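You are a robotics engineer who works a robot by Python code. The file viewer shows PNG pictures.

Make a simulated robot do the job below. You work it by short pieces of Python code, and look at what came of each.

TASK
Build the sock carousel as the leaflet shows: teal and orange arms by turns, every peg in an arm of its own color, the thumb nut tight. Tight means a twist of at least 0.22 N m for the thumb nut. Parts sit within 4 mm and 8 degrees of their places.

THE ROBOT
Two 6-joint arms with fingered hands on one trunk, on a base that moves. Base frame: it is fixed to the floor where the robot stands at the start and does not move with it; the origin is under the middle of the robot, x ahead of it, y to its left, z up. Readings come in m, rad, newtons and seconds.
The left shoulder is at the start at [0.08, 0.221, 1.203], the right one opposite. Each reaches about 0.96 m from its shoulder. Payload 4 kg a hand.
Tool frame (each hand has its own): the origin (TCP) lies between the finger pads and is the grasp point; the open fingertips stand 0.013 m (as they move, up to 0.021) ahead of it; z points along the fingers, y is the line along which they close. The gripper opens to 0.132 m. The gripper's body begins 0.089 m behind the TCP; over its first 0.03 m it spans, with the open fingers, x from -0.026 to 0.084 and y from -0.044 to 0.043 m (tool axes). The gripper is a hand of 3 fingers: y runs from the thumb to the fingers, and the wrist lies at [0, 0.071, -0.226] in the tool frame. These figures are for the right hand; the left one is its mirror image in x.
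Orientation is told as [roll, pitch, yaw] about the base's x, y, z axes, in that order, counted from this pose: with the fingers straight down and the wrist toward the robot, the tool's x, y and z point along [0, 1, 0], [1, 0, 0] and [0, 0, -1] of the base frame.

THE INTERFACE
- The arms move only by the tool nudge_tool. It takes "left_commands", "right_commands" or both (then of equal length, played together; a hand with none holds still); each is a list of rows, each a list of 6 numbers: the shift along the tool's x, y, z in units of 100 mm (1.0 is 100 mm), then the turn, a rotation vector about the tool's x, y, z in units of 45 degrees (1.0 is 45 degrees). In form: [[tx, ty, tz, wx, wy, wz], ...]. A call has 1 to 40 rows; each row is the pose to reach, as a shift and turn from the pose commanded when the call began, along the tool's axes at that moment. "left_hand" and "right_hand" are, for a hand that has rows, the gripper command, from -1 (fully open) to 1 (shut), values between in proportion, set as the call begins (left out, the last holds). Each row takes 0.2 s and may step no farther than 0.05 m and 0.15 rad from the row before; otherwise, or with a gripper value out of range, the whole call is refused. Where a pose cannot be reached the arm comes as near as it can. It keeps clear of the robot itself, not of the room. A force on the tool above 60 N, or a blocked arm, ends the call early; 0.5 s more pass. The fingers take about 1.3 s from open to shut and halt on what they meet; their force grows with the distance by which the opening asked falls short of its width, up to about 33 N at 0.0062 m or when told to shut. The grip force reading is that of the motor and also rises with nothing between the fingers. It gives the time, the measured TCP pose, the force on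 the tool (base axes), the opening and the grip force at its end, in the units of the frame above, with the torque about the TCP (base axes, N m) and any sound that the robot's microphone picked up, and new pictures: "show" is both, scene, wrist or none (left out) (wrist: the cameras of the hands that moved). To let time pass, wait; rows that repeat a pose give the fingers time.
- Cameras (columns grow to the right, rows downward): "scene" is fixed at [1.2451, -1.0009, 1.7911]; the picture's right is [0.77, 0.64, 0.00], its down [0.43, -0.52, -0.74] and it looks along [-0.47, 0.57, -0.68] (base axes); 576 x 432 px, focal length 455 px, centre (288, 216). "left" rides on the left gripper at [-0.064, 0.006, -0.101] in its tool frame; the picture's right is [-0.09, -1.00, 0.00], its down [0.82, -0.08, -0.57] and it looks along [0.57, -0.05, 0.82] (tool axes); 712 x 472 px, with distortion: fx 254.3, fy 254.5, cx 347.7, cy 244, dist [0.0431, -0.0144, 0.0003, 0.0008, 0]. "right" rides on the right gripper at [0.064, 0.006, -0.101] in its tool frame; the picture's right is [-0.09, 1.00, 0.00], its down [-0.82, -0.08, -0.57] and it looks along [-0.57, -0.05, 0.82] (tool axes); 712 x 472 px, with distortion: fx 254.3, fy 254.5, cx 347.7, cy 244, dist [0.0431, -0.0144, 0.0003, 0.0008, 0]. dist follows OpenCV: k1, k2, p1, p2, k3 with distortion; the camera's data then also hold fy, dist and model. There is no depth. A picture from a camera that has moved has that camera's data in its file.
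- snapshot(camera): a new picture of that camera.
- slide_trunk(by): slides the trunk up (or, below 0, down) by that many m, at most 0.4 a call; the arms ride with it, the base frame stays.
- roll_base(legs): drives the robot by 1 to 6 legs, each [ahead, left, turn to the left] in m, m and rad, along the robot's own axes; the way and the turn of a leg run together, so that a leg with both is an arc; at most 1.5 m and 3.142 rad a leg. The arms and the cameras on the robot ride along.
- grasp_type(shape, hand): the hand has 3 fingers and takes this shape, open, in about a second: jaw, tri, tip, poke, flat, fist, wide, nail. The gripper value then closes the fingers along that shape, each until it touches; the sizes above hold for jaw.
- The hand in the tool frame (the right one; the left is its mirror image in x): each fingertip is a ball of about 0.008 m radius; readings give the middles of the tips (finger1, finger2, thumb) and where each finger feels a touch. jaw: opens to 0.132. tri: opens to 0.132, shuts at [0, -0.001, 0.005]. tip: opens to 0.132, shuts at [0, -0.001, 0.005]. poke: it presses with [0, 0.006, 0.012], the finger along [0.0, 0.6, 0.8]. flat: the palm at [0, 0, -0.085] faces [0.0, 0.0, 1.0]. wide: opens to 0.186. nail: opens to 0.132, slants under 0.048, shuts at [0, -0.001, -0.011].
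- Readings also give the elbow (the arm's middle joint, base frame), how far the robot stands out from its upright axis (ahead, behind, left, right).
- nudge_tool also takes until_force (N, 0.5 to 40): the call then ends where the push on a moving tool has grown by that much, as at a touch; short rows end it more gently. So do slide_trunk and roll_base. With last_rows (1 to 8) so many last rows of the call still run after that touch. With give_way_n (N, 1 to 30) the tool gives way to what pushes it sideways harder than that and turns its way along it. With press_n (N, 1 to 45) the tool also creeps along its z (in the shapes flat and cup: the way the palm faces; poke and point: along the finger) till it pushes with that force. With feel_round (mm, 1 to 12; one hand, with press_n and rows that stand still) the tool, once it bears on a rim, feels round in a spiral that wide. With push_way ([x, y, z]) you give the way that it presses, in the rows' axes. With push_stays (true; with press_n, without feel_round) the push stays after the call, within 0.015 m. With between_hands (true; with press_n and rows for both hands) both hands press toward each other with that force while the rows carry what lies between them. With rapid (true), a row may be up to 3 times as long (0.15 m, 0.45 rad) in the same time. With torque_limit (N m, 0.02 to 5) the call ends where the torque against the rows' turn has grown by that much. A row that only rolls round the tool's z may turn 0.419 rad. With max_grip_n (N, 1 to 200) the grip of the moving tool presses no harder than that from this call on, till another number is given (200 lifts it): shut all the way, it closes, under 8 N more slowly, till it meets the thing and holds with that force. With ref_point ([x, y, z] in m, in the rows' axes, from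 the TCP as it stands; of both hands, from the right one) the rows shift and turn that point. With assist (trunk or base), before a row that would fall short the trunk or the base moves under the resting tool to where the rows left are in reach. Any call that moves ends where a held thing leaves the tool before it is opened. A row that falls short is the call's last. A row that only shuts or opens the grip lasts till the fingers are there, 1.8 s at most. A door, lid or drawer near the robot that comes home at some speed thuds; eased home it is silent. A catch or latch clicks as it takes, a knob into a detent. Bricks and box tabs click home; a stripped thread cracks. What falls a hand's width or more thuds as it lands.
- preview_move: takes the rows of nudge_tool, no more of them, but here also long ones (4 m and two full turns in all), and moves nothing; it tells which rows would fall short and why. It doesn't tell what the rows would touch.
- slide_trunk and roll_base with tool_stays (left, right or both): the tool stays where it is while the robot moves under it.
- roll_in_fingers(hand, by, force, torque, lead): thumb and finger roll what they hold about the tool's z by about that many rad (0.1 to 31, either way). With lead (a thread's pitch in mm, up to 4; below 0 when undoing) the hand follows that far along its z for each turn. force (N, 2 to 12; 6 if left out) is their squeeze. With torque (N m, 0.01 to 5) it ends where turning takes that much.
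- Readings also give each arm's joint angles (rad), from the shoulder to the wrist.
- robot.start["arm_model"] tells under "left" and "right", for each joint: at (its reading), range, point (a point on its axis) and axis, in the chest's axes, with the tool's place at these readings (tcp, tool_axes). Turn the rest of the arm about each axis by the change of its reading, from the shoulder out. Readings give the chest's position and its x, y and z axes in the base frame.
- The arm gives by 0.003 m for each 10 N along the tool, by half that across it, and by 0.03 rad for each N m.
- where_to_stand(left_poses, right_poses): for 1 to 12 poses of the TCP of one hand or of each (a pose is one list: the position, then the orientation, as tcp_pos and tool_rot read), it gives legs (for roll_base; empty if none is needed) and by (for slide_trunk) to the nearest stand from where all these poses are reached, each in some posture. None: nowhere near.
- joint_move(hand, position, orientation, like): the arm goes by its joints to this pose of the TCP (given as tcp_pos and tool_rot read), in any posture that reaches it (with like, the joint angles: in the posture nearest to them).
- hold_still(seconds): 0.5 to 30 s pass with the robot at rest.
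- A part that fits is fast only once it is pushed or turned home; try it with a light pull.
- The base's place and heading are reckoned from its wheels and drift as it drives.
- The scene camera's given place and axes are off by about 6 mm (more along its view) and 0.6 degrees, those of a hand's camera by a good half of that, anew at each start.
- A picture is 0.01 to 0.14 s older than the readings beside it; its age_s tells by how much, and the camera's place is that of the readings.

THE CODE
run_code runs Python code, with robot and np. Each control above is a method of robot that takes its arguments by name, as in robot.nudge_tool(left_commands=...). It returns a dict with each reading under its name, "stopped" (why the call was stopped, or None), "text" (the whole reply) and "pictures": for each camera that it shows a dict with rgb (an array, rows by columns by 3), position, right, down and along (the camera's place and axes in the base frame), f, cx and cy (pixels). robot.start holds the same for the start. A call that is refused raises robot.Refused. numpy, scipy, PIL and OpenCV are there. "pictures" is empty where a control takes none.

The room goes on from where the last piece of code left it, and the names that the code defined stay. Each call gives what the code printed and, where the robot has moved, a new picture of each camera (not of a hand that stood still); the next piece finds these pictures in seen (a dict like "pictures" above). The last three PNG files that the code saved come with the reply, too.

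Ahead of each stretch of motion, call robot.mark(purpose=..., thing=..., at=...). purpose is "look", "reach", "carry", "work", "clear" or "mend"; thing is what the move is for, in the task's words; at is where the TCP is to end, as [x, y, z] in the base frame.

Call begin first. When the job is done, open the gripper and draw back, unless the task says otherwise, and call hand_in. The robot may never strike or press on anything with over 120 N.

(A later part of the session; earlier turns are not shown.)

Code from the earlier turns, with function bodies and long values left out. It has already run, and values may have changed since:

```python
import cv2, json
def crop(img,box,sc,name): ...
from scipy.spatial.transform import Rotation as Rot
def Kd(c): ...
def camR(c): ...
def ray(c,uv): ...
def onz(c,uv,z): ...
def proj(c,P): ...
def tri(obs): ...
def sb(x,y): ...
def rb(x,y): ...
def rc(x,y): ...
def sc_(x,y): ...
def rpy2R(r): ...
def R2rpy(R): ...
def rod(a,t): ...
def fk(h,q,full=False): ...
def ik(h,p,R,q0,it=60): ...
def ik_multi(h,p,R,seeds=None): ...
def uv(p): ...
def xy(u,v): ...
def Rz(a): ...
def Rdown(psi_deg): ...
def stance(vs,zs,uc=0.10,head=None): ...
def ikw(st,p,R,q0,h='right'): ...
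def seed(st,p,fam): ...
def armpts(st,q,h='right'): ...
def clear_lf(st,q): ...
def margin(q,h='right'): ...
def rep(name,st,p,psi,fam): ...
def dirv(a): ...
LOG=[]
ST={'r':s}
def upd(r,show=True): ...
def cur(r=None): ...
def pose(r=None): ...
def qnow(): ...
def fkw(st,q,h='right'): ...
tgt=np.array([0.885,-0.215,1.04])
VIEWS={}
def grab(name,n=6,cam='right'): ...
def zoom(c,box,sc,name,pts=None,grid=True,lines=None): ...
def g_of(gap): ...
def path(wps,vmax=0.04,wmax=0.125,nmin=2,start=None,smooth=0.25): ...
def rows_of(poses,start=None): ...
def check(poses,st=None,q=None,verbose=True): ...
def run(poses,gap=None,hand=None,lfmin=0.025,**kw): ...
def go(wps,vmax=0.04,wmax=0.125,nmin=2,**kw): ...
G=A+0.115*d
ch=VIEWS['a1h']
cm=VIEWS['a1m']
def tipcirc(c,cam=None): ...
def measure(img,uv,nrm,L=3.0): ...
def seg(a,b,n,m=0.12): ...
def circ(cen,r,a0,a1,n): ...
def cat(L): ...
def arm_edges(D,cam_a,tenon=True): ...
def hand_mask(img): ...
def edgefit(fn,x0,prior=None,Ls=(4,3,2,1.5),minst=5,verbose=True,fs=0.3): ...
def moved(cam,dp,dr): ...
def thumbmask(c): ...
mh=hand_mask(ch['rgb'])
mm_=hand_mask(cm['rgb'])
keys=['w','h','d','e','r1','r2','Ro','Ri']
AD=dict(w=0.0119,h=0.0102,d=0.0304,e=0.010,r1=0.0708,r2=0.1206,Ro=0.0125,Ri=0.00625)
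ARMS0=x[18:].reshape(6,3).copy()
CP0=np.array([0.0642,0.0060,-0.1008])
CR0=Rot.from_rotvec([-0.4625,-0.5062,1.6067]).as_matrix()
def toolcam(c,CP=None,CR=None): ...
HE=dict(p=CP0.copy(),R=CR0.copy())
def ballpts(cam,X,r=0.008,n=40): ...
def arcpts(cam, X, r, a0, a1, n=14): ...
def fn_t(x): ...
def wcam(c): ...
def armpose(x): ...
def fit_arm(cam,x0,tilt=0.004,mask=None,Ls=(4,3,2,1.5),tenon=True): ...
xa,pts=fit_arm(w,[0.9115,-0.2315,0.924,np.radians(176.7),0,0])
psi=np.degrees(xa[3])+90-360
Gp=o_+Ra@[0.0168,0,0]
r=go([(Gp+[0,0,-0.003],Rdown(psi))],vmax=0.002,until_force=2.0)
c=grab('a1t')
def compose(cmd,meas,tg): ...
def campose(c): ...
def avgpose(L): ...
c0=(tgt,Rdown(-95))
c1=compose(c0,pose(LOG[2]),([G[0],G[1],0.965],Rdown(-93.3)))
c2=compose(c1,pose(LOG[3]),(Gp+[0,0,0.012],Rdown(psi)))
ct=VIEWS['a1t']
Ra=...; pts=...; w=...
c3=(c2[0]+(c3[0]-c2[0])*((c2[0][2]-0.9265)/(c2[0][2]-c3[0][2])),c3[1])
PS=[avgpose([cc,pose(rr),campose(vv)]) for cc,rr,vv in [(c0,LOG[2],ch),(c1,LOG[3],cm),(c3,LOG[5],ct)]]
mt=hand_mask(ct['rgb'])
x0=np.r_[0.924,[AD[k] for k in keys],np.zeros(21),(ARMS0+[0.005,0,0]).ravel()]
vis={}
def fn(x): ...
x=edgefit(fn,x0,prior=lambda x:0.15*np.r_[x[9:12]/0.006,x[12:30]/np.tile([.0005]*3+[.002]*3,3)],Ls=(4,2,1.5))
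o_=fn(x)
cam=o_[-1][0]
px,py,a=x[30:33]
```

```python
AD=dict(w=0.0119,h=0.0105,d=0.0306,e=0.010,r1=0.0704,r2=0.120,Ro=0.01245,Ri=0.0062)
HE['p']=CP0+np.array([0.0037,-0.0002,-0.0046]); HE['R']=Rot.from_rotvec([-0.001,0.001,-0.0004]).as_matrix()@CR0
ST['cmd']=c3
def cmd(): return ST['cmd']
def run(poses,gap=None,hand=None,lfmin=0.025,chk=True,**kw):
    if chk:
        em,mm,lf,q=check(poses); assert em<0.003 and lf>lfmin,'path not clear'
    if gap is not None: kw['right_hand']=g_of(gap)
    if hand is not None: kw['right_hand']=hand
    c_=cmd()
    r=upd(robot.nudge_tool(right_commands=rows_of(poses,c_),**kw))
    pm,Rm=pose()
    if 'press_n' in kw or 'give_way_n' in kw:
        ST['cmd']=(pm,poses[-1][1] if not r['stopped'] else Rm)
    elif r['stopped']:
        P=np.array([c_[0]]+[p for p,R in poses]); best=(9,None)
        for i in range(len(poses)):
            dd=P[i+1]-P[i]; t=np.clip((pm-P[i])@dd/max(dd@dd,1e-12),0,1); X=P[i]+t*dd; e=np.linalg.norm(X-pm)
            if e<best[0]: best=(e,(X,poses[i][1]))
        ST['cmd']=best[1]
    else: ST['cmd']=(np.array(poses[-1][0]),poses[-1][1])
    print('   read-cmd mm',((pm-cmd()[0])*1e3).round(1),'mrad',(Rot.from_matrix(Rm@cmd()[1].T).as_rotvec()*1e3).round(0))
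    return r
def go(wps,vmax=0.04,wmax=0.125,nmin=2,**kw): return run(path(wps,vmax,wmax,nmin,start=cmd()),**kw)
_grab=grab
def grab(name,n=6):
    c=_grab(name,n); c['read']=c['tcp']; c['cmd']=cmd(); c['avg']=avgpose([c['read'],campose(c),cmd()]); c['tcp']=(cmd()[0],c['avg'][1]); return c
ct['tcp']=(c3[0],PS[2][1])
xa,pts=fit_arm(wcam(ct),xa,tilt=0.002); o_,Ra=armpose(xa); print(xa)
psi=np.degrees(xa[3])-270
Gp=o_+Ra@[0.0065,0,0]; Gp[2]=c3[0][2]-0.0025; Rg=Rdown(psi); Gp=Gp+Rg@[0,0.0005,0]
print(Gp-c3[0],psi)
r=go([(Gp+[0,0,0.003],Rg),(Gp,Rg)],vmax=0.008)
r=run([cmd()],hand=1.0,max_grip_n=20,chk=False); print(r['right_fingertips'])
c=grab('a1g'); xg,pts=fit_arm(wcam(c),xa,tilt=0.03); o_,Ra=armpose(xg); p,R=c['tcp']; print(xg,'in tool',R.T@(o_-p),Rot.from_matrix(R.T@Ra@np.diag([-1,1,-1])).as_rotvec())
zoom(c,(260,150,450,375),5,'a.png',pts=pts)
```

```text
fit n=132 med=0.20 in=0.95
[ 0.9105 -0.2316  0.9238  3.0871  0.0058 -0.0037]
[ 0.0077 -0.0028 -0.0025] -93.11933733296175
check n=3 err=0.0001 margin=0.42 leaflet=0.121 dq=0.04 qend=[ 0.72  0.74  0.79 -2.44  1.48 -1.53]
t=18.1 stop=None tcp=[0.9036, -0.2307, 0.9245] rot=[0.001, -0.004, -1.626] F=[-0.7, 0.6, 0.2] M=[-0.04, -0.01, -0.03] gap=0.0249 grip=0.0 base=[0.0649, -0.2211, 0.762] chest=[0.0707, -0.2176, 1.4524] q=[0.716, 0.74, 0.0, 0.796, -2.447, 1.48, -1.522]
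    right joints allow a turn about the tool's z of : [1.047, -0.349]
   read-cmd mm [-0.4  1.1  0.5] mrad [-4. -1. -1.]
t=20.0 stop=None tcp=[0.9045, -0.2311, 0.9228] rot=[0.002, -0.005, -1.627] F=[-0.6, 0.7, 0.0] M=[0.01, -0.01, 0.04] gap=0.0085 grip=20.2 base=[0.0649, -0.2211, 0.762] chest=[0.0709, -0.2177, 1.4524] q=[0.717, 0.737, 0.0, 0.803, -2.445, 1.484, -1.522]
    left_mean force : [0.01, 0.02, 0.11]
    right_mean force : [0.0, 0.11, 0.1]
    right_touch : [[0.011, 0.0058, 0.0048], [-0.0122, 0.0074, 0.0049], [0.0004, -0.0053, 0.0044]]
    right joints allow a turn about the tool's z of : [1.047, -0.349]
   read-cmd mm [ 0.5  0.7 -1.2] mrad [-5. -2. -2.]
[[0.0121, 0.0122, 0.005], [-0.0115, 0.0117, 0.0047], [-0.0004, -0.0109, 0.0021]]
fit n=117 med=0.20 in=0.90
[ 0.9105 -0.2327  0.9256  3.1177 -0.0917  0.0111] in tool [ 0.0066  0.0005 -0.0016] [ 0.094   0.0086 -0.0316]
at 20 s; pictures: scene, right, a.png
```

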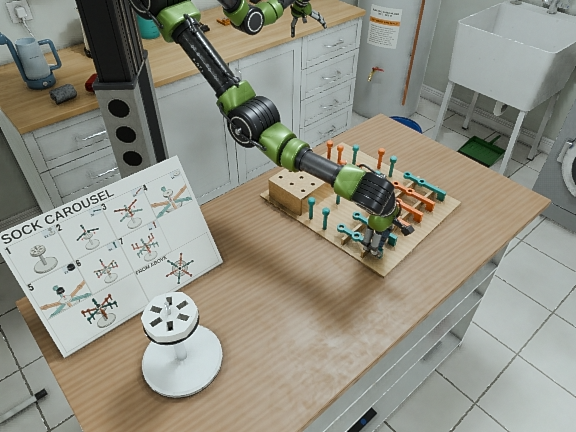

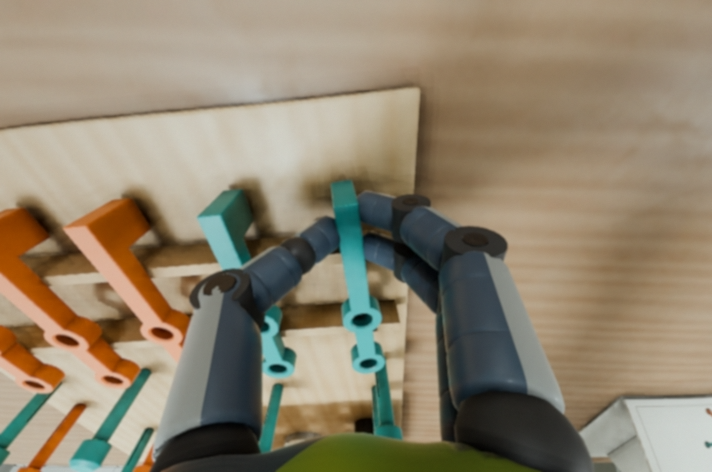

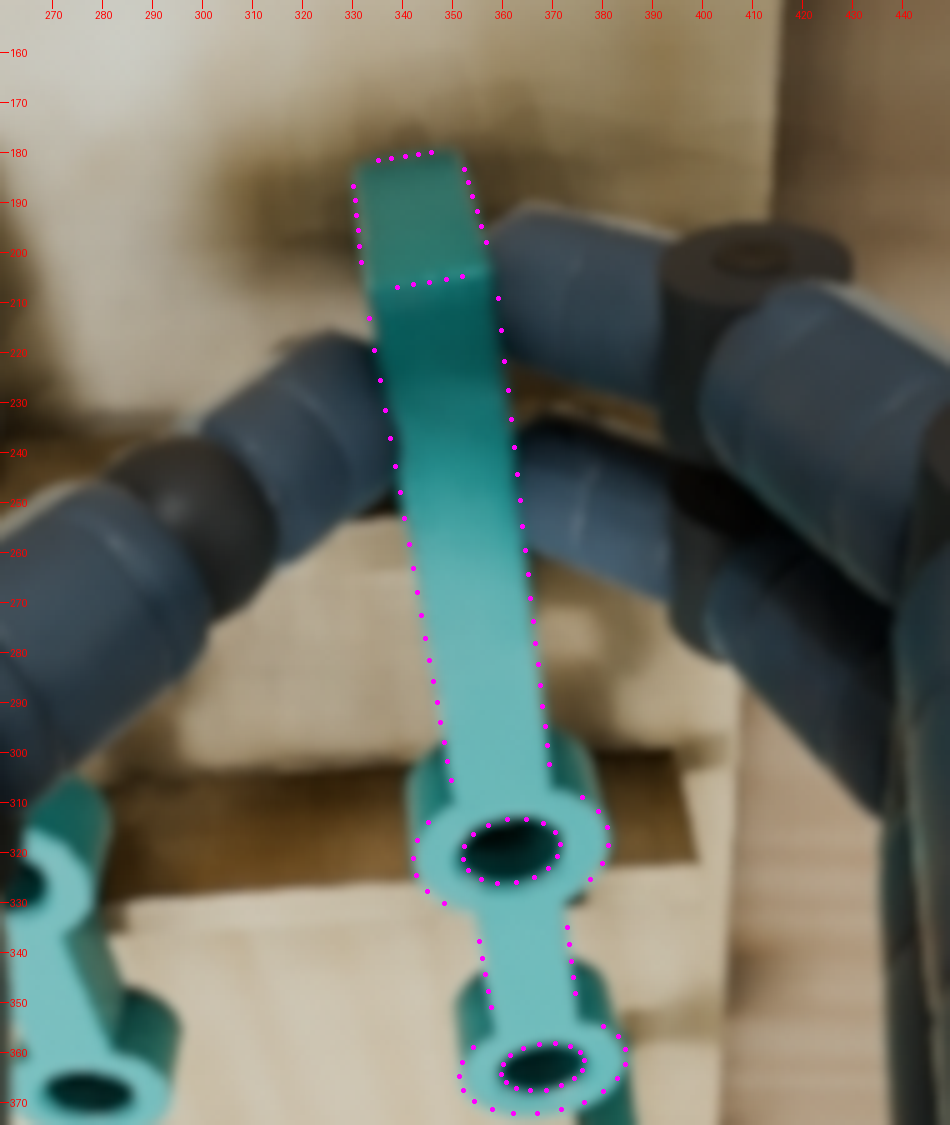

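```python
def inhand(c,x0,tilt=0.05,**kw):
    xg,pts=fit_arm(wcam(c),x0,tilt=tilt,**kw); o_,Ra=armpose(xg); p,R=c['tcp']; return (R.T@(o_-p),R.T@Ra),pts
def tool_for(ih,o_,Ra):
    R=Ra@ih[1].T; return np.array(o_)-R@ih[0],R
def slide(by,**kw):
    z0=ST['r']['chest position'][2]; r=upd(robot.slide_trunk(by=float(by),**kw)); dz=r['chest position'][2]-z0
    ST['cmd']=(cmd()[0]+[0,0,dz if abs(dz-by)>0.002 else by],cmd()[1]); return r
IH,_=inhand(VIEWS['a1g'],xg)
HUB=np.array([0.743,-0.755,1.06]); 
def arm_at(al,h): return HUB+0.03*dirv(al)+[0,0,0.0105+h],Rz(np.radians(al))
robot.mark(purpose='carry',thing='teal arm',at=tool_for(IH,*arm_at(141.5,0))[0].tolist())
r=slide(0.13)
for h in (0.07,0.05,0.0):
    T=tool_for(IH,*arm_at(141.5,h)); print(T[0],R2rpy(T[1]))
    check(path([([0.88,-0.50,1.13],Rdown(-125)),T],start=cmd()))
```

```text
fit n=117 med=0.20 in=0.89
t=22.2 stop=None tcp=[0.9046, -0.231, 1.0529] rot=[0.003, -0.003, -1.624] F=[0.4, -0.1, -0.1] M=[0.02, 0.0, -0.04] gap=0.0094 grip=19.9 base=[0.0649, -0.2211, 0.762] chest=[0.0722, -0.2178, 1.5822] q=[0.719, 0.738, 0.0, 0.799, -2.445, 1.484, -1.524]
    right_touch : [[0.0118, 0.0065, 0.0051], [-0.0115, 0.0072, 0.0041], [0.0001, -0.0049, 0.004]]
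[ 0.7147 -0.7318  1.1389] [-0.0069 -0.0946 -2.2739]
check n=17 err=0.0001 margin=0.12 leaflet=0.081 dq=0.08 qend=[ 1.59  0.66  1.19 -2.51  1.88 -1.5 ]
[ 0.7147 -0.7318  1.1189] [-0.0069 -0.0946 -2.2739]
check n=17 err=0.0001 margin=0.17 leaflet=0.079 dq=0.08 qend=[ 1.59  0.65  1.15 -2.52  1.84 -1.54]
[ 0.7147 -0.7318  1.0689] [-0.0069 -0.0946 -2.2739]
check n=17 err=0.0001 margin=0.27 leaflet=0.076 dq=0.08 qend=[ 1.59  0.65  1.02 -2.54  1.73 -1.62]
at 22 s; pictures: scene, right, left
```

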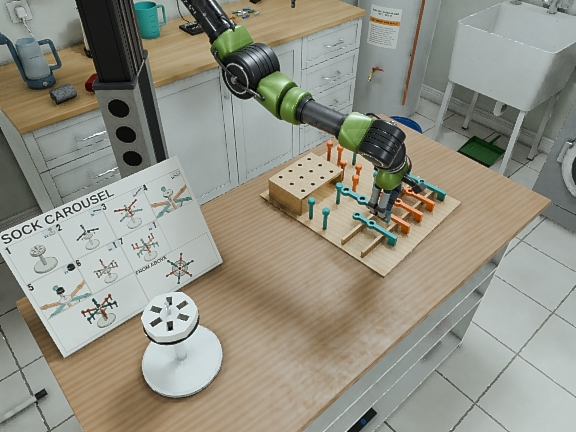

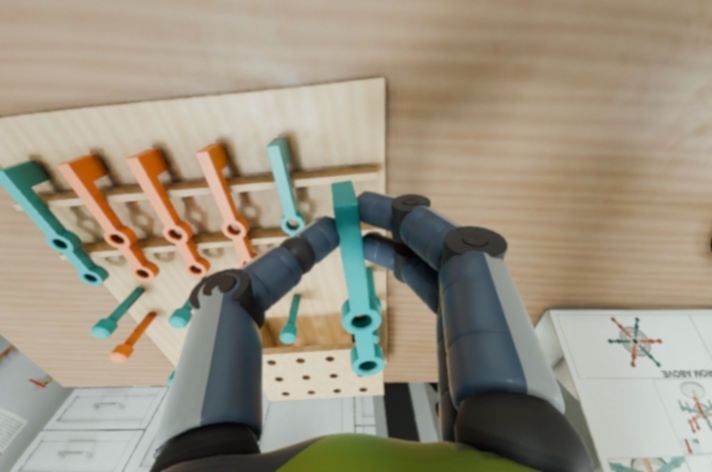

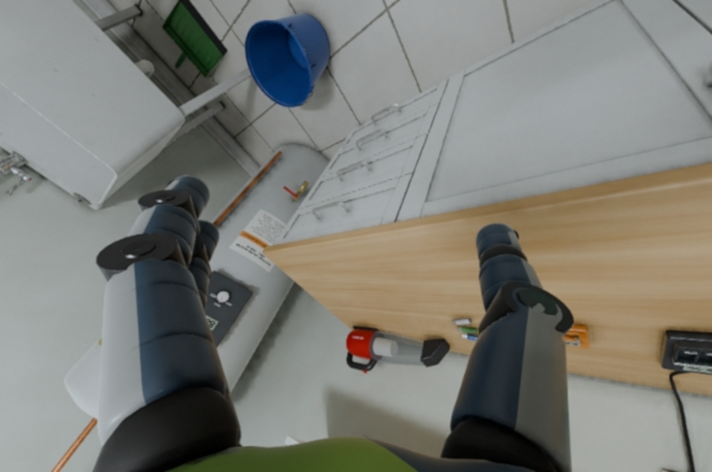

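```python
c=grab('a1l')
T=tool_for(IH,*arm_at(141.5,0.07))
r=go([([0.88,-0.50,1.14],Rdown(-122)),T],vmax=0.045)
c=grab('a1p')
zoom(c,(220,70,480,330),4.5,'a.png')
zoom(c,(380,250,712,472),4,'b.png')
```

```text
check n=15 err=0.0000 margin=0.12 leaflet=0.083 dq=0.09 qend=[ 1.59  0.66  1.19 -2.51  1.88 -1.5 ]
t=25.7 stop=None tcp=[0.7156, -0.7313, 1.1395] rot=[-0.003, -0.097, -2.273] F=[-0.2, -0.3, -0.6] M=[-0.01, -0.01, 0.01] gap=0.0091 grip=20.2 base=[0.0649, -0.2211, 0.762] chest=[0.0703, -0.2194, 1.5812] q=[1.587, 0.668, 0.0, 1.187, -2.512, 1.878, -1.51]
    right_touch : [[0.0107, 0.0065, 0.0042], [-0.0124, 0.0065, 0.0046], [0.0008, -0.0066, 0.0041]]
    right joints allow a turn about the tool's z of : [1.047, -0.175]
   read-cmd mm [0.9 0.5 0.6] mrad [-4. -1.  1.]
at 26 s; pictures: scene, right, a.png, b.png
```

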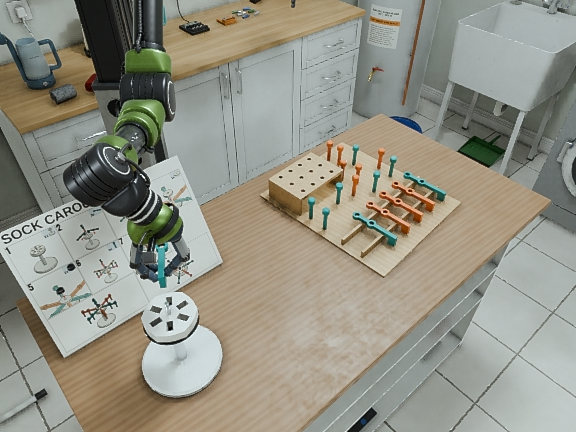

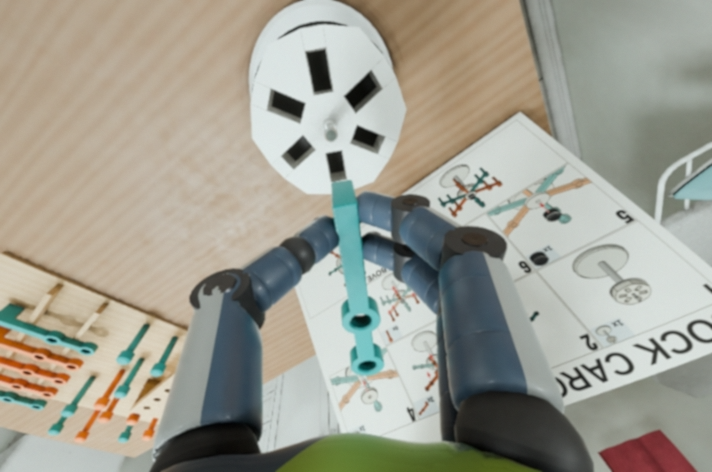

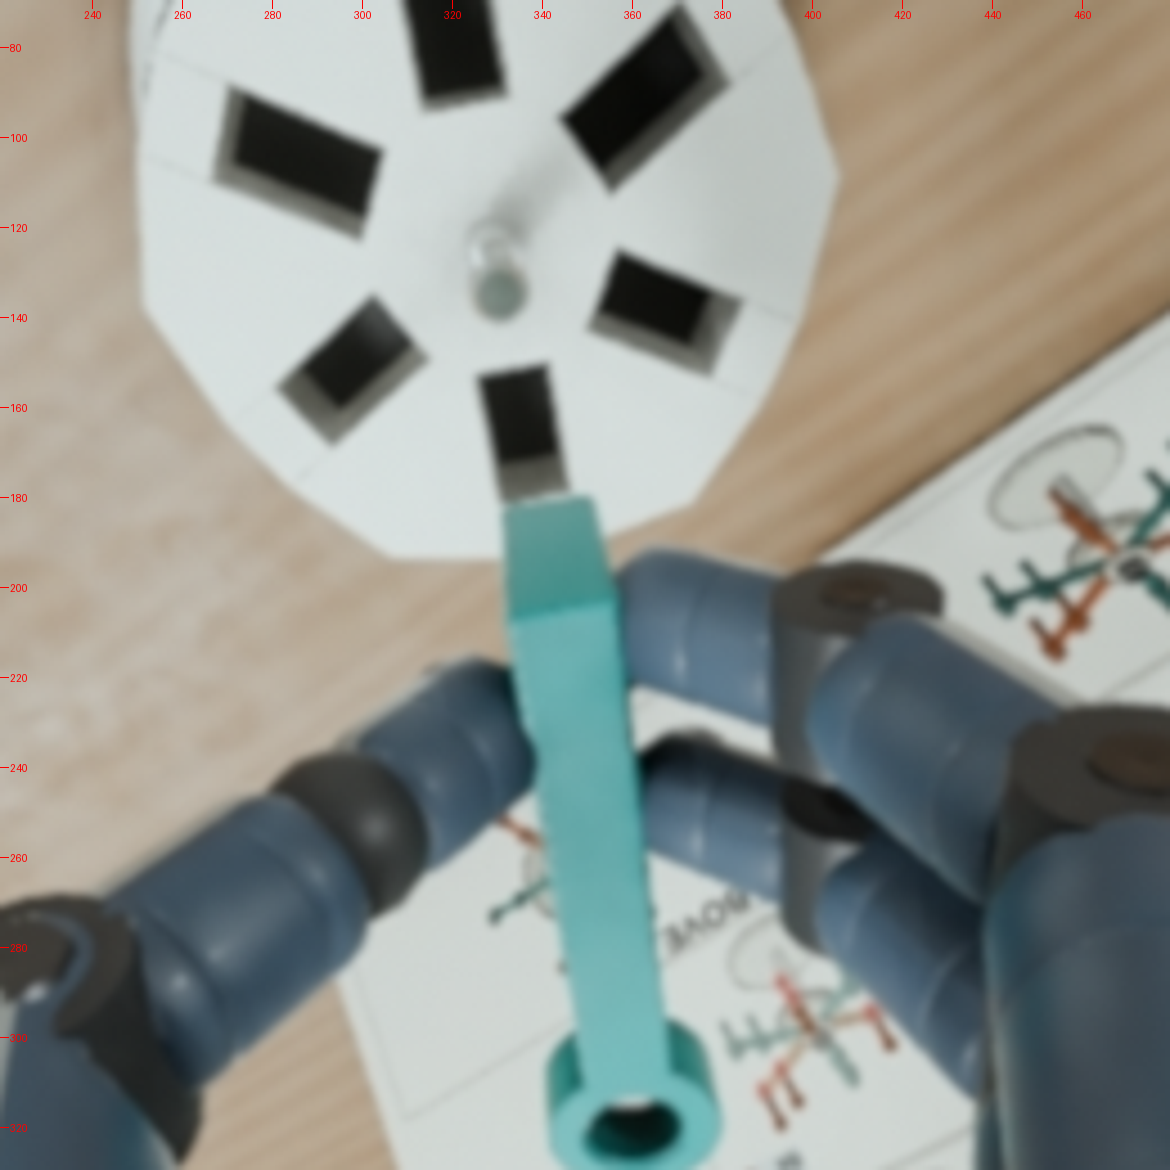

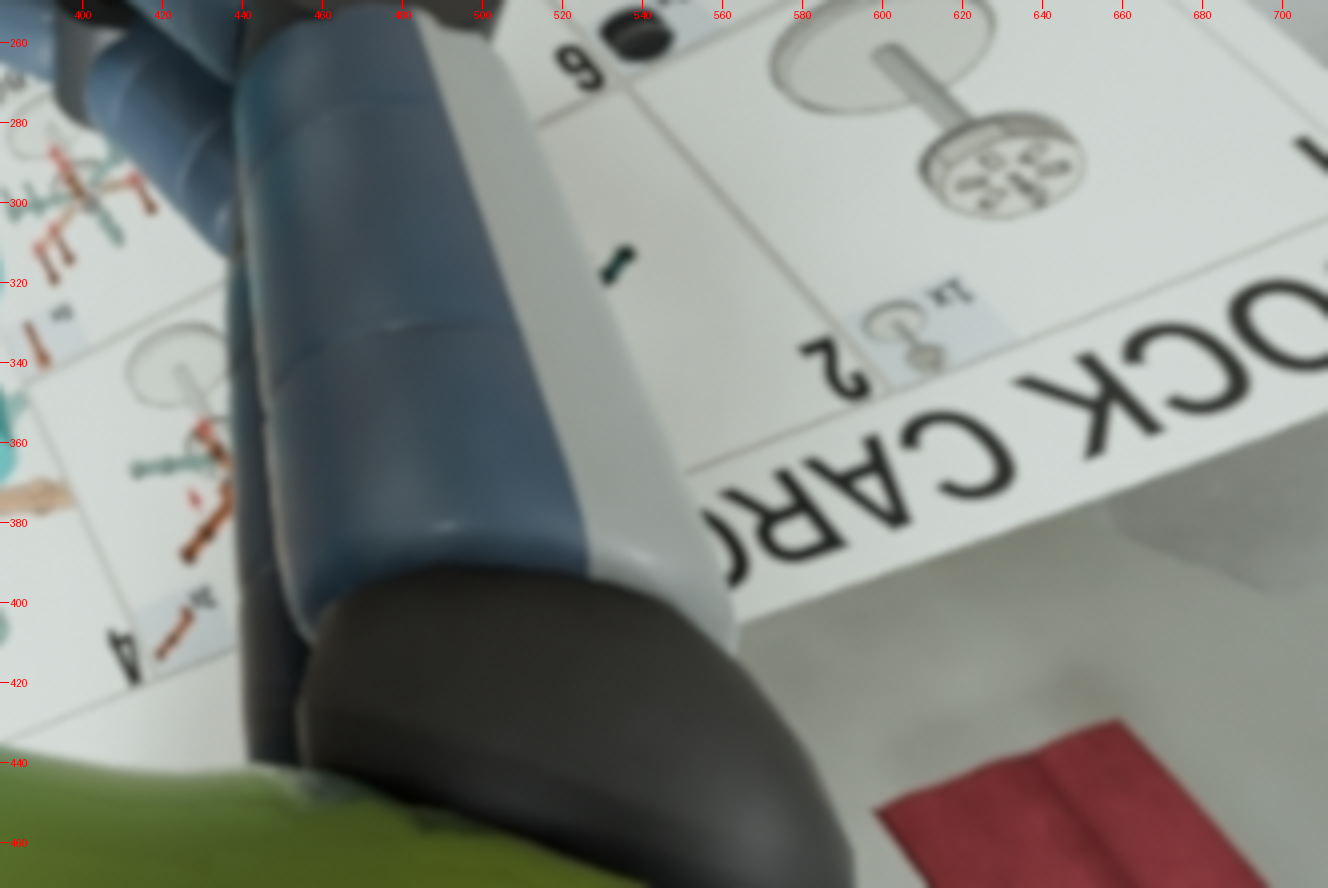

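```python
HD=dict(rc=0.030,l=0.0108,w=0.0064)
def hub_edges(D,slots=range(6)):
    L=[]
    for k in slots:
        a,b,w=D['rc']-D['l'],D['rc']+D['l'],D['w']; Rk=Rz(k*np.pi/3)
        X,T=cat([seg([a,-w,0],[b,-w,0],8),seg([a,w,0],[b,w,0],8),seg([a,-w,0],[a,w,0],5,.22),seg([b,-w,0],[b,w,0],5,.22)]); L.append((X@Rk.T,T@Rk.T))
    return cat(L)
def hubinit(cam,pix,z):
    Q=onz(cam,pix,z); cq=Q.mean(0); return cq,np.linalg.norm(Q-cq,axis=1).mean(),np.degrees(np.arctan2(*(Q[0]-cq)[1::-1]))
cp=VIEWS['a1p']; w=wcam(cp)
for z in (1.05,1.06,1.07): print(hubinit(w,[(336,165),(298,151.5),(286,105),(319,71),(363,91),(367,138.5)],z))
cq,rr,a0=hubinit(w,[(336,165),(298,151.5),(286,105),(319,71),(363,91),(367,138.5)],1.065)
def colour_mask(img,dil=5):
    hsv=cv2.cvtColor(img,cv2.COLOR_RGB2HSV).astype(int)
    m=((hsv[...,0]>75)&(hsv[...,0]<98)&(hsv[...,1]>70)&(hsv[...,2]>50))|((hsv[...,0]<18)&(hsv[...,1]>150)&(hsv[...,2]>90))
    return cv2.dilate(m.astype(np.uint8),np.ones((dil,dil),np.uint8))>0
def fn(x):
    o_,Ra=armpose(x); X,T=hub_edges(dict(rc=0.030,l=x[6],w=x[7])); return [(w,X@Ra.T+o_,T@Ra.T,mk)]
mk=colour_mask(cp['rgb'])|hand_mask(cp['rgb'])
xh=edgefit(fn,np.r_[cq,np.radians(a0),0,0,0.0108,0.0064],prior=lambda x:0.3*x[4:6]/0.005,Ls=(3,2,1.5)); print(xh,np.degrees(xh[3]))
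o_,Ra=arm_at(141.5,0.07)
IH,pts=inhand(cp,np.r_[o_,np.radians(141.5),0,0]); print(IH[0],Rot.from_matrix(IH[1]@np.diag([-1,1,-1])).as_rotvec())
zoom(cp,(250,30,420,230),6,'a.png',pts=np.r_[proj(w,fn(xh)[0][1]),pts])
```

```text
(array([ 0.743 , -0.7536,  1.05  ]), np.float64(0.0295251559564176), np.float64(142.95818925013583))
(array([ 0.7444, -0.7546,  1.06  ]), np.float64(0.028003492562339843), np.float64(142.95818925013572))
(array([ 0.7458, -0.7556,  1.07  ]), np.float64(0.0264818291682621), np.float64(142.9581892501359))
fit n=75 med=0.12 in=0.83
[ 0.7531 -0.7607  1.1258  2.4962  0.0003  0.      0.0185  0.0038] 143.01913659153016
fit n=115 med=0.24 in=0.79
[0.006  0.0001 0.0002] [ 0.0827 -0.0169 -0.0269]
at 26 s; pictures: a.png
```

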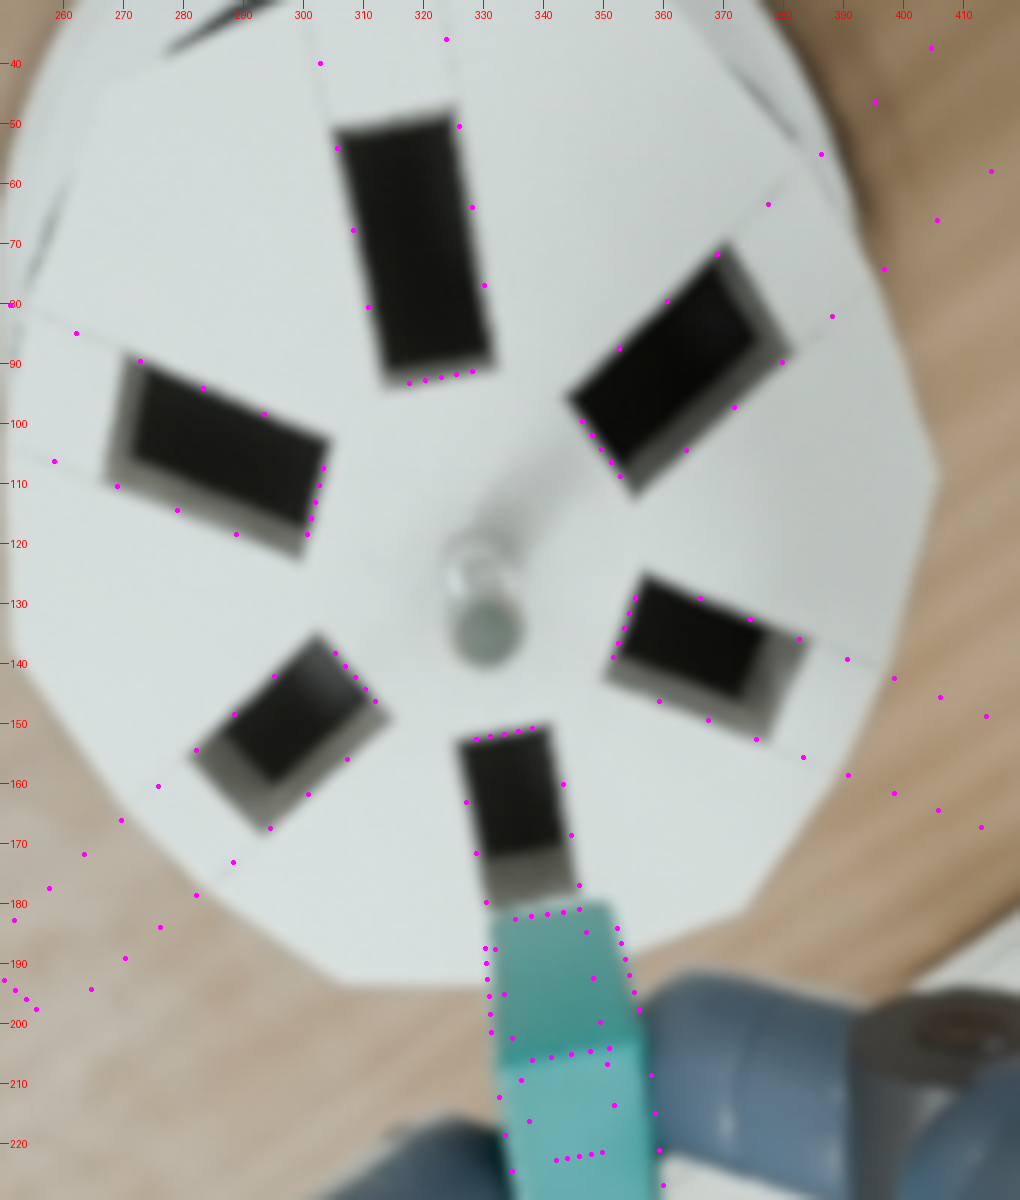

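```python
cq,rr,a0=hubinit(w,[(336,165),(298,151.5),(286,105),(319,71),(363,91),(367,138.5)],1.047)
xh=edgefit(fn,np.r_[cq,np.radians(a0),0,0,0.0108,0.0062],prior=lambda x:0.3*x[4:6]/0.005,Ls=(2,1.5,1.5)); print(xh,np.degrees(xh[3]))
def x_of(c,ih):
    p,R=c['tcp']; o_=p+R@ih[0]; Ra=R@ih[1]; a=np.arctan2(Ra[1,0],Ra[0,0]); rv=Rot.from_matrix(Rz(a).T@Ra).as_rotvec(); return np.r_[o_,a,rv[:2]]
IHg,_=inhand(VIEWS['a1g'],xg)
for nm in ('a1g','a1l','a1p'):
    IH,pts=inhand(VIEWS[nm],x_of(VIEWS[nm],IHg),Ls=(2,1.5,1.5)); print(IH[0],Rot.from_matrix(IH[1]@np.diag([-1,1,-1])).as_rotvec(),'tenon bottom',IH[0]+IH[1]@[0,0,-AD['d']])
zoom(cp,(250,30,420,200),6,'a.png',pts=np.r_[proj(w,fn(xh)[0][1])])
zoom(cp,(300,165,410,385),6,'b.png',pts=pts)
```

```text
fit n=153 med=0.13 in=0.88
[ 0.7423 -0.7529  1.0486  2.496  -0.0019  0.0019  0.0111  0.0063] 143.00881995132642
fit n=117 med=0.20 in=0.89
fit n=117 med=0.21 in=0.90
[ 0.0066  0.0005 -0.0016] [ 0.0944  0.009  -0.0315] tenon bottom [ 0.0068 -0.0024  0.0288]
fit n=116 med=0.23 in=0.89
[ 0.0065  0.0006 -0.0014] [ 0.0807 -0.0074 -0.0244] tenon bottom [ 0.0062 -0.0019  0.0291]
fit n=115 med=0.24 in=0.79
[0.006  0.0001 0.0001] [ 0.083  -0.0168 -0.0269] tenon bottom [ 0.0054 -0.0025  0.0306]
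at 26 s; pictures: a.png, b.png
```

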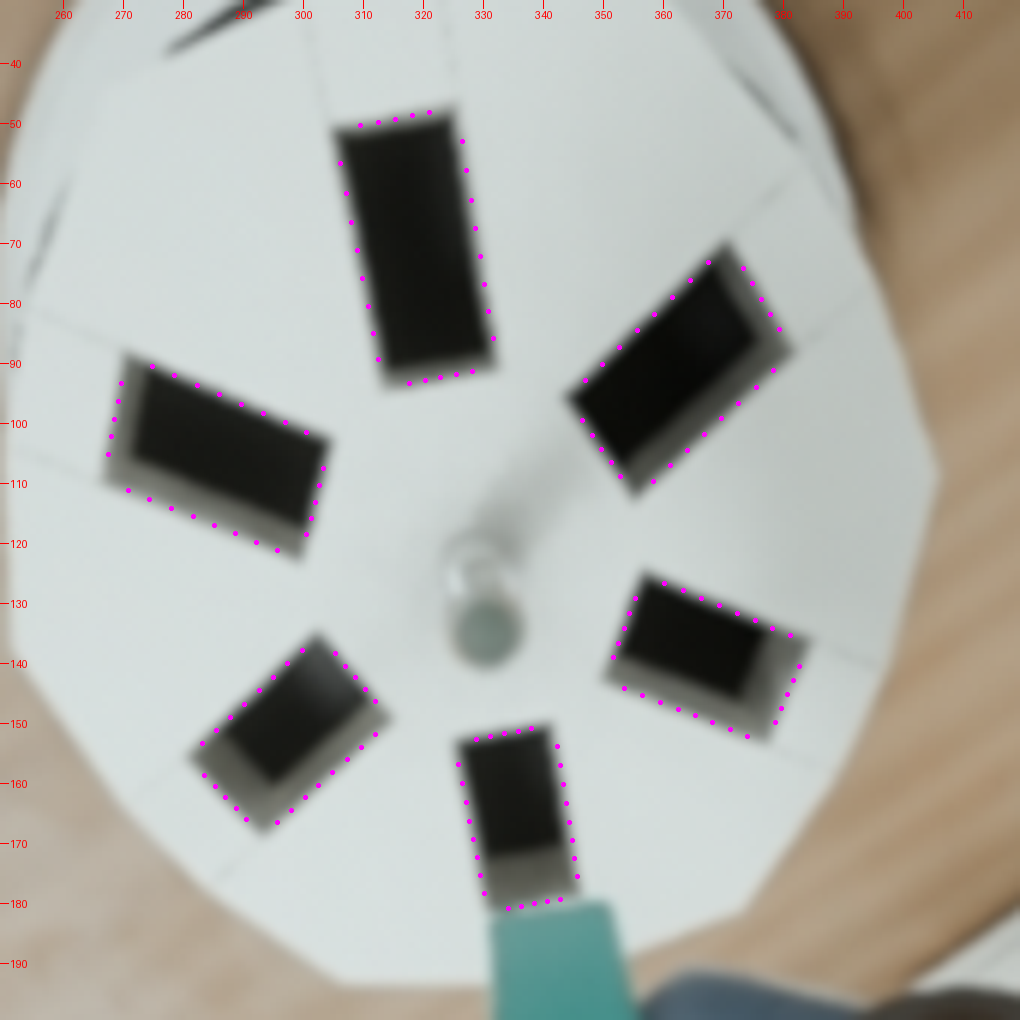

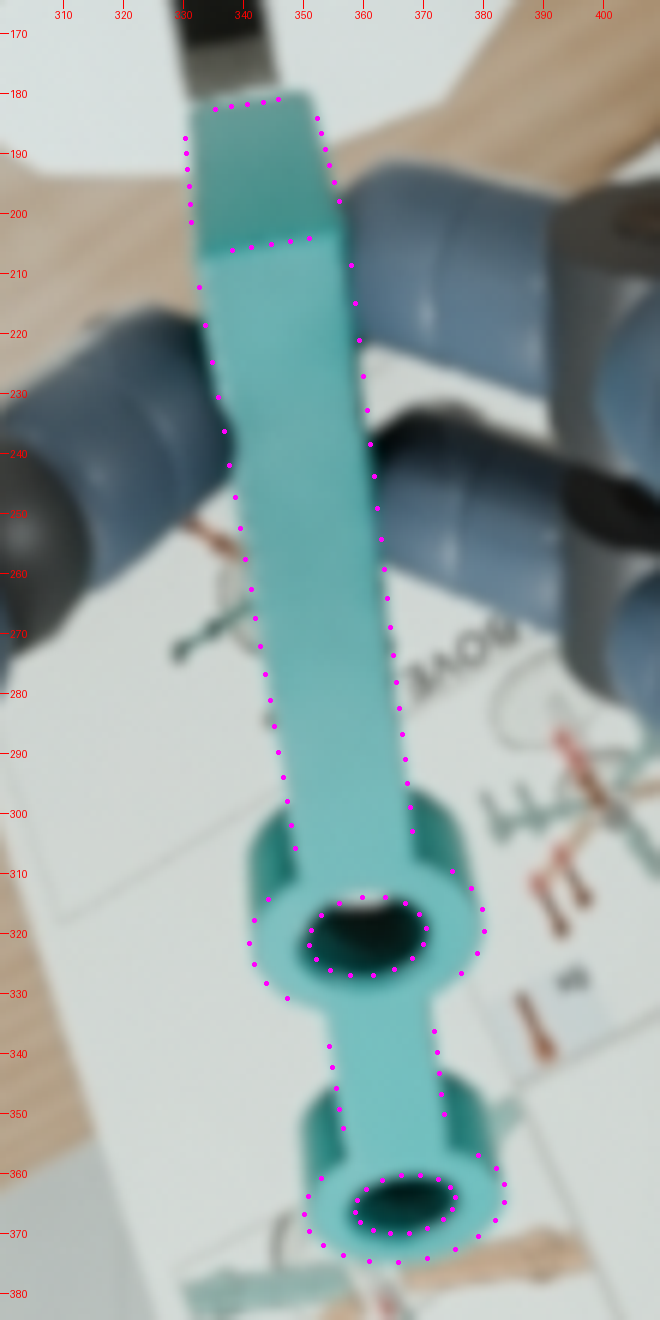

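```python
GAM=[1.0]
_measure=measure
def measure(img,uv,nrm,L=3.0):
    g=GAM[0]
    if g==1.0: return _measure(img,uv,nrm,L)
    lin=(img/255.)**g*255
    off,st,prof=_measure(lin,uv,nrm,L); o2,s2,_=_measure(img,uv,nrm,L)
    return off,s2,prof
def fitdims(nm,ih,free=('w','d','Ro','Ri')):
    c=VIEWS[nm]; cam=wcam(c); x0=np.r_[x_of(c,ih),[AD[k] for k in free]]; o_,Ra=armpose(x0); ca=Ra.T@(cam['position']-o_); mk=hand_mask(c['rgb'])
    def fn(x):
        D=dict(AD); D.update(zip(free,x[6:])); X,T=arm_edges(D,ca); o_,Ra=armpose(x); return [(cam,X@Ra.T+o_,T@Ra.T,mk)]
    x=edgefit(fn,x0,Ls=(2,1.5,1.5)); o_,Ra=armpose(x); p,R=c['tcp']
    print(nm,R.T@(o_-p),Rot.from_matrix(R.T@Ra@np.diag([-1,1,-1])).as_rotvec(),(x[6:]*1e3).round(2))
for g in (1.0,1.6,2.2):
    GAM[0]=g; print('gamma',g)
    for nm in ('a1g','a1l','a1p'): fitdims(nm,IHg)
    xh_=edgefit(fn,xh,prior=lambda x:0.3*x[4:6]/0.005,Ls=(1.5,1.5)); print(xh_,xh_[6:]*2e3)
im=cp['rgb'].astype(float)
for y in (190,198,210,275,290,345): print(y,im[y,326:376:1,0].astype(int).tolist())
```

```text
gamma 1.0
fit n=116 med=0.19 in=0.94
a1g [ 0.0056  0.0004 -0.0001] [ 0.0894  0.0004 -0.032 ] [12.   32.64 12.46  6.14]
fit n=116 med=0.20 in=0.91
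a1l [ 0.0058  0.0005 -0.0003] [ 0.0832 -0.0138 -0.0257] [11.81 32.06 12.5   6.18]
fit n=115 med=0.22 in=0.85
a1p [0.0056 0.0001 0.0008] [ 0.0761 -0.0206 -0.0268] [11.66 36.08 12.38  6.23]
fit n=153 med=0.13 in=0.88
[ 0.7423 -0.7529  1.0486  2.496  -0.0019  0.0019  0.0111  0.0063] [22.1017 12.5248]
gamma 1.6
fit n=116 med=0.16 in=0.97
a1g [0.0054 0.0004 0.0001] [ 0.0903 -0.0013 -0.0321] [11.94 33.11 12.45  6.48]
fit n=115 med=0.16 in=0.95
a1l [0.0053 0.0003 0.0005] [ 0.085  -0.0187 -0.0269] [11.84 33.08 12.46  6.49]
fit n=116 med=0.18 in=0.86
a1p [0.0054 0.     0.0011] [ 0.0755 -0.0236 -0.0267] [11.78 36.34 12.46  6.57]
fit n=153 med=0.11 in=0.96
[ 0.7423 -0.7529  1.0482  2.4963 -0.0013  0.0005  0.0112  0.0065] [22.4715 12.9053]
gamma 2.2
fit n=117 med=0.12 in=0.97
a1g [0.0054 0.0003 0.0001] [ 0.0888 -0.0015 -0.0321] [11.85 33.36 12.41  6.71]
fit n=115 med=0.14 in=0.96
a1l [0.0054 0.0003 0.0004] [ 0.0835 -0.0187 -0.0274] [11.83 33.24 12.39  6.71]
fit n=116 med=0.16 in=0.84
a1p [0.0054 0.     0.0011] [ 0.075  -0.0243 -0.0265] [11.87 36.27 12.51  6.82]
fit n=153 med=0.10 in=0.98
[ 0.7423 -0.7529  1.048   2.4964 -0.0007 -0.0002  0.0114  0.0066] [22.7498 13.175 ]
190 [214, 214, 214, 213, 204, 177, 137, 108, 98, 94, 92, 91, 89, 89, 88, 88, 87, 86, 86, 84, 84, 83, 83, 84, 84, 87, 96, 118, 146, 164, 173, 177, 179, 180, 181, 180, 178, 175, 171, 170, 169, 169, 169, 169, 170, 171, 173, 174, 176, 178]
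198 [182, 183, 184, 182, 177, 160, 128, 100, 86, 82, 81, 80, 78, 76, 76, 75, 74, 72, 72, 71, 71, 72, 71, 71, 72, 71, 71, 72, 74, 78, 77, 72, 69, 72, 75, 77, 78, 79, 78, 76, 74, 72, 71, 70, 69, 69, 68, 68, 68, 67]
210 [182, 183, 183, 183, 179, 170, 154, 138, 125, 114, 108, 106, 106, 106, 107, 107, 108, 107, 106, 107, 108, 107, 107, 107, 108, 106, 105, 104, 101, 98, 86, 65, 56, 66, 77, 81, 84, 85, 88, 90, 91, 93, 95, 97, 98, 96, 91, 87, 89, 90]
275 [207, 201, 185, 165, 168, 188, 203, 206, 207, 207, 207, 206, 206, 207, 206, 203, 193, 172, 143, 121, 111, 108, 108, 110, 110, 110, 110, 109, 110, 109, 110, 109, 108, 108, 107, 106, 104, 104, 116, 152, 189, 198, 187, 179, 187, 188, 164, 143, 150, 159]
290 [208, 208, 207, 208, 207, 208, 207, 207, 207, 207, 207, 207, 207, 207, 207, 207, 207, 207, 204, 196, 173, 147, 130, 124, 122, 121, 120, 119, 118, 118, 117, 118, 117, 117, 117, 116, 116, 117, 118, 122, 141, 173, 198, 208, 209, 210, 209, 210, 210, 210]
345 [209, 210, 210, 210, 210, 210, 210, 210, 210, 210, 209, 210, 209, 210, 209, 209, 210, 210, 209, 210, 209, 209, 210, 209, 210, 209, 206, 195, 175, 152, 136, 126, 121, 118, 118, 117, 118, 117, 118, 116, 116, 116, 116, 117, 116, 114, 103, 80, 60, 63]
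at 26 s; pictures: none, as the robot has not moved
```

```python
GAM[0]=2.2
x0=np.r_[0.9235,[AD[k] for k in keys],np.zeros(21),(ARMS0+[0.004,0,0]).ravel()]
vis={}
def fn3(x):
    D=dict(zip(keys,x[1:9])); out=[]
    for j,(vv,mk) in enumerate(((ch,mh),(cm,mm_),(ct,mt))):
        d_=x[12+6*j:18+6*j]; p=PS[j][0]+d_[:3]; R=Rot.from_rotvec(d_[3:]).as_matrix()@PS[j][1]
        cam=dict(vv); cam['position']=p+R@HE['p']; cam['right'],cam['down'],cam['along']=(R@Rot.from_rotvec(x[9:12]).as_matrix()@CR0).T
        for i in range(6 if j<2 else 4):
            px,py,a=x[30+3*i:33+3*i]; Ra=Rz(a); o_=np.array([px,py,x[0]])
            ca=vis.setdefault((i,j),Ra.T@(cam['position']-o_))
            X,T=arm_edges(D,ca); out.append((cam,X@Ra.T+o_,T@Ra.T,mk))
    return out
x=edgefit(fn3,x0,prior=lambda x:0.15*np.r_[x[9:12]/0.006,x[12:30]/np.tile([.0005]*3+[.002]*3,3)],Ls=(3,2,1.5),fs=0.2)
print(x[0],dict(zip(keys,(x[1:9]*1e3).round(2))),'HE rot',x[9:12]); print(x[30:].reshape(6,3)*[1,1,180/np.pi])
```

```text
fit n=1606 med=0.15 in=0.93
0.9235126853724492 {'w': np.float64(11.55), 'h': np.float64(11.21), 'd': np.float64(30.81), 'e': np.float64(10.36), 'r1': np.float64(70.86), 'r2': np.float64(121.12), 'Ro': np.float64(12.35), 'Ri': np.float64(6.88)} HE rot [-0.0005 -0.0038  0.    ]
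[[  0.9099  -0.2307 176.8393]
 [  0.9132  -0.1667 176.8395]
 [  0.9168  -0.1032 176.6441]
 [  0.9202  -0.0395 176.5267]
 [  0.9236   0.0241 176.2779]
 [  0.9272   0.0877 176.0723]]
at 26 s; pictures: none, as the robot has not moved
```

```python
AD=dict(w=0.0118,h=0.011,d=0.0315,e=0.0104,r1=0.0706,r2=0.1206,Ro=0.0124,Ri=0.00675)
HD=dict(rc=0.030,l=0.01135,w=0.0066)
def fit_hub(c,x0,slots=range(6),Ls=(3,2,1.5),tilt=0.003):
    cam=wcam(c); mk=colour_mask(c['rgb'])|hand_mask(c['rgb']); X,T=hub_edges(HD,slots)
    def fn(x):
        o_,Ra=armpose(x); return [(cam,X@Ra.T+o_,T@Ra.T,mk)]
    x=edgefit(fn,x0[:6],prior=lambda x:0.2*x[4:6]/tilt,Ls=Ls,fs=0.2); return x,proj(cam,fn(x)[0][1])
def ihs(ih): return 'o=%s rv=%s bottom=%s'%((ih[0]*1e3).round(1),(Rot.from_matrix(ih[1]@(np.diag([-1,1,-1]) if ih[1][0,0]<0 else np.diag([1,-1,-1]))).as_rotvec()).round(3),((ih[0]+ih[1]@[0,0,-AD['d']])*1e3).round(1))
xh,_=fit_hub(cp,xh); HUB=xh[:3].copy(); AL=np.degrees(xh[3]); print(HUB,AL)
for nm in ('a1l','a1p'):
    IH,pts=inhand(VIEWS[nm],x_of(VIEWS[nm],IHg),Ls=(2,1.5,1.5)); print(ihs(IH))
def arm_at(al,h): return HUB+HD['rc']*dirv(al)+[0,0,AD['h']+h],Rz(np.radians(al))
T=tool_for(IH,*arm_at(AL,0.029))
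r=go([T],vmax=0.02)
c=grab('a1q'); xq,ph=fit_hub(c,xh,Ls=(5,3,2,1.5)); print(xq,np.degrees(xq[3]))
IH,pts=inhand(c,x_of(c,IH),Ls=(2,1.5,1.5)); print(ihs(IH))
zoom(c,(250,40,430,240),6,'a.png',pts=np.r_[ph,pts])
```

```text
fit n=153 med=0.09 in=0.97
[ 0.7423 -0.7529  1.0481] 143.02904065380102
fit n=115 med=0.16 in=0.95
o=[ 5.6  0.4 -0.5] rv=[ 0.084 -0.008 -0.027] bottom=[ 5.3 -2.3 30.9]
fit n=115 med=0.20 in=0.84
o=[5.4 0.1 0.5] rv=[ 0.074 -0.016 -0.026] bottom=[ 4.9 -2.3 31.9]
check n=5 err=0.0000 margin=0.13 leaflet=0.077 dq=0.04 qend=[ 1.59  0.63  1.1  -2.51  1.79 -1.62]
t=27.1 stop=None tcp=[0.7138, -0.7304, 1.0887] rot=[0.016, -0.078, -2.243] F=[-1.3, 0.3, 0.1] M=[-0.01, 0.04, -0.02] gap=0.0088 grip=20.2 base=[0.0649, -0.2211, 0.762] chest=[0.0702, -0.2196, 1.5812] q=[1.595, 0.637, 0.0, 1.091, -2.512, 1.78, -1.623]
    right_touch : [[0.0108, 0.0061, 0.0052], [-0.0122, 0.0054, 0.004], [0.0, -0.0053, 0.0035]]
    right joints allow a turn about the tool's z of : [1.047, -0.524]
   read-cmd mm [-0.3  1.   0.2] mrad [-3.  3. -0.]
fit n=128 med=0.12 in=0.99
[ 0.7432 -0.7531  1.0493  2.5003 -0.0048  0.0014] 143.25783873913275
fit n=116 med=0.21 in=0.86
o=[ 6.  -0.2 -0.7] rv=[ 0.067 -0.005 -0.032] bottom=[ 5.8 -2.3 30.8]
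at 27 s; pictures: scene, right, a.png
```

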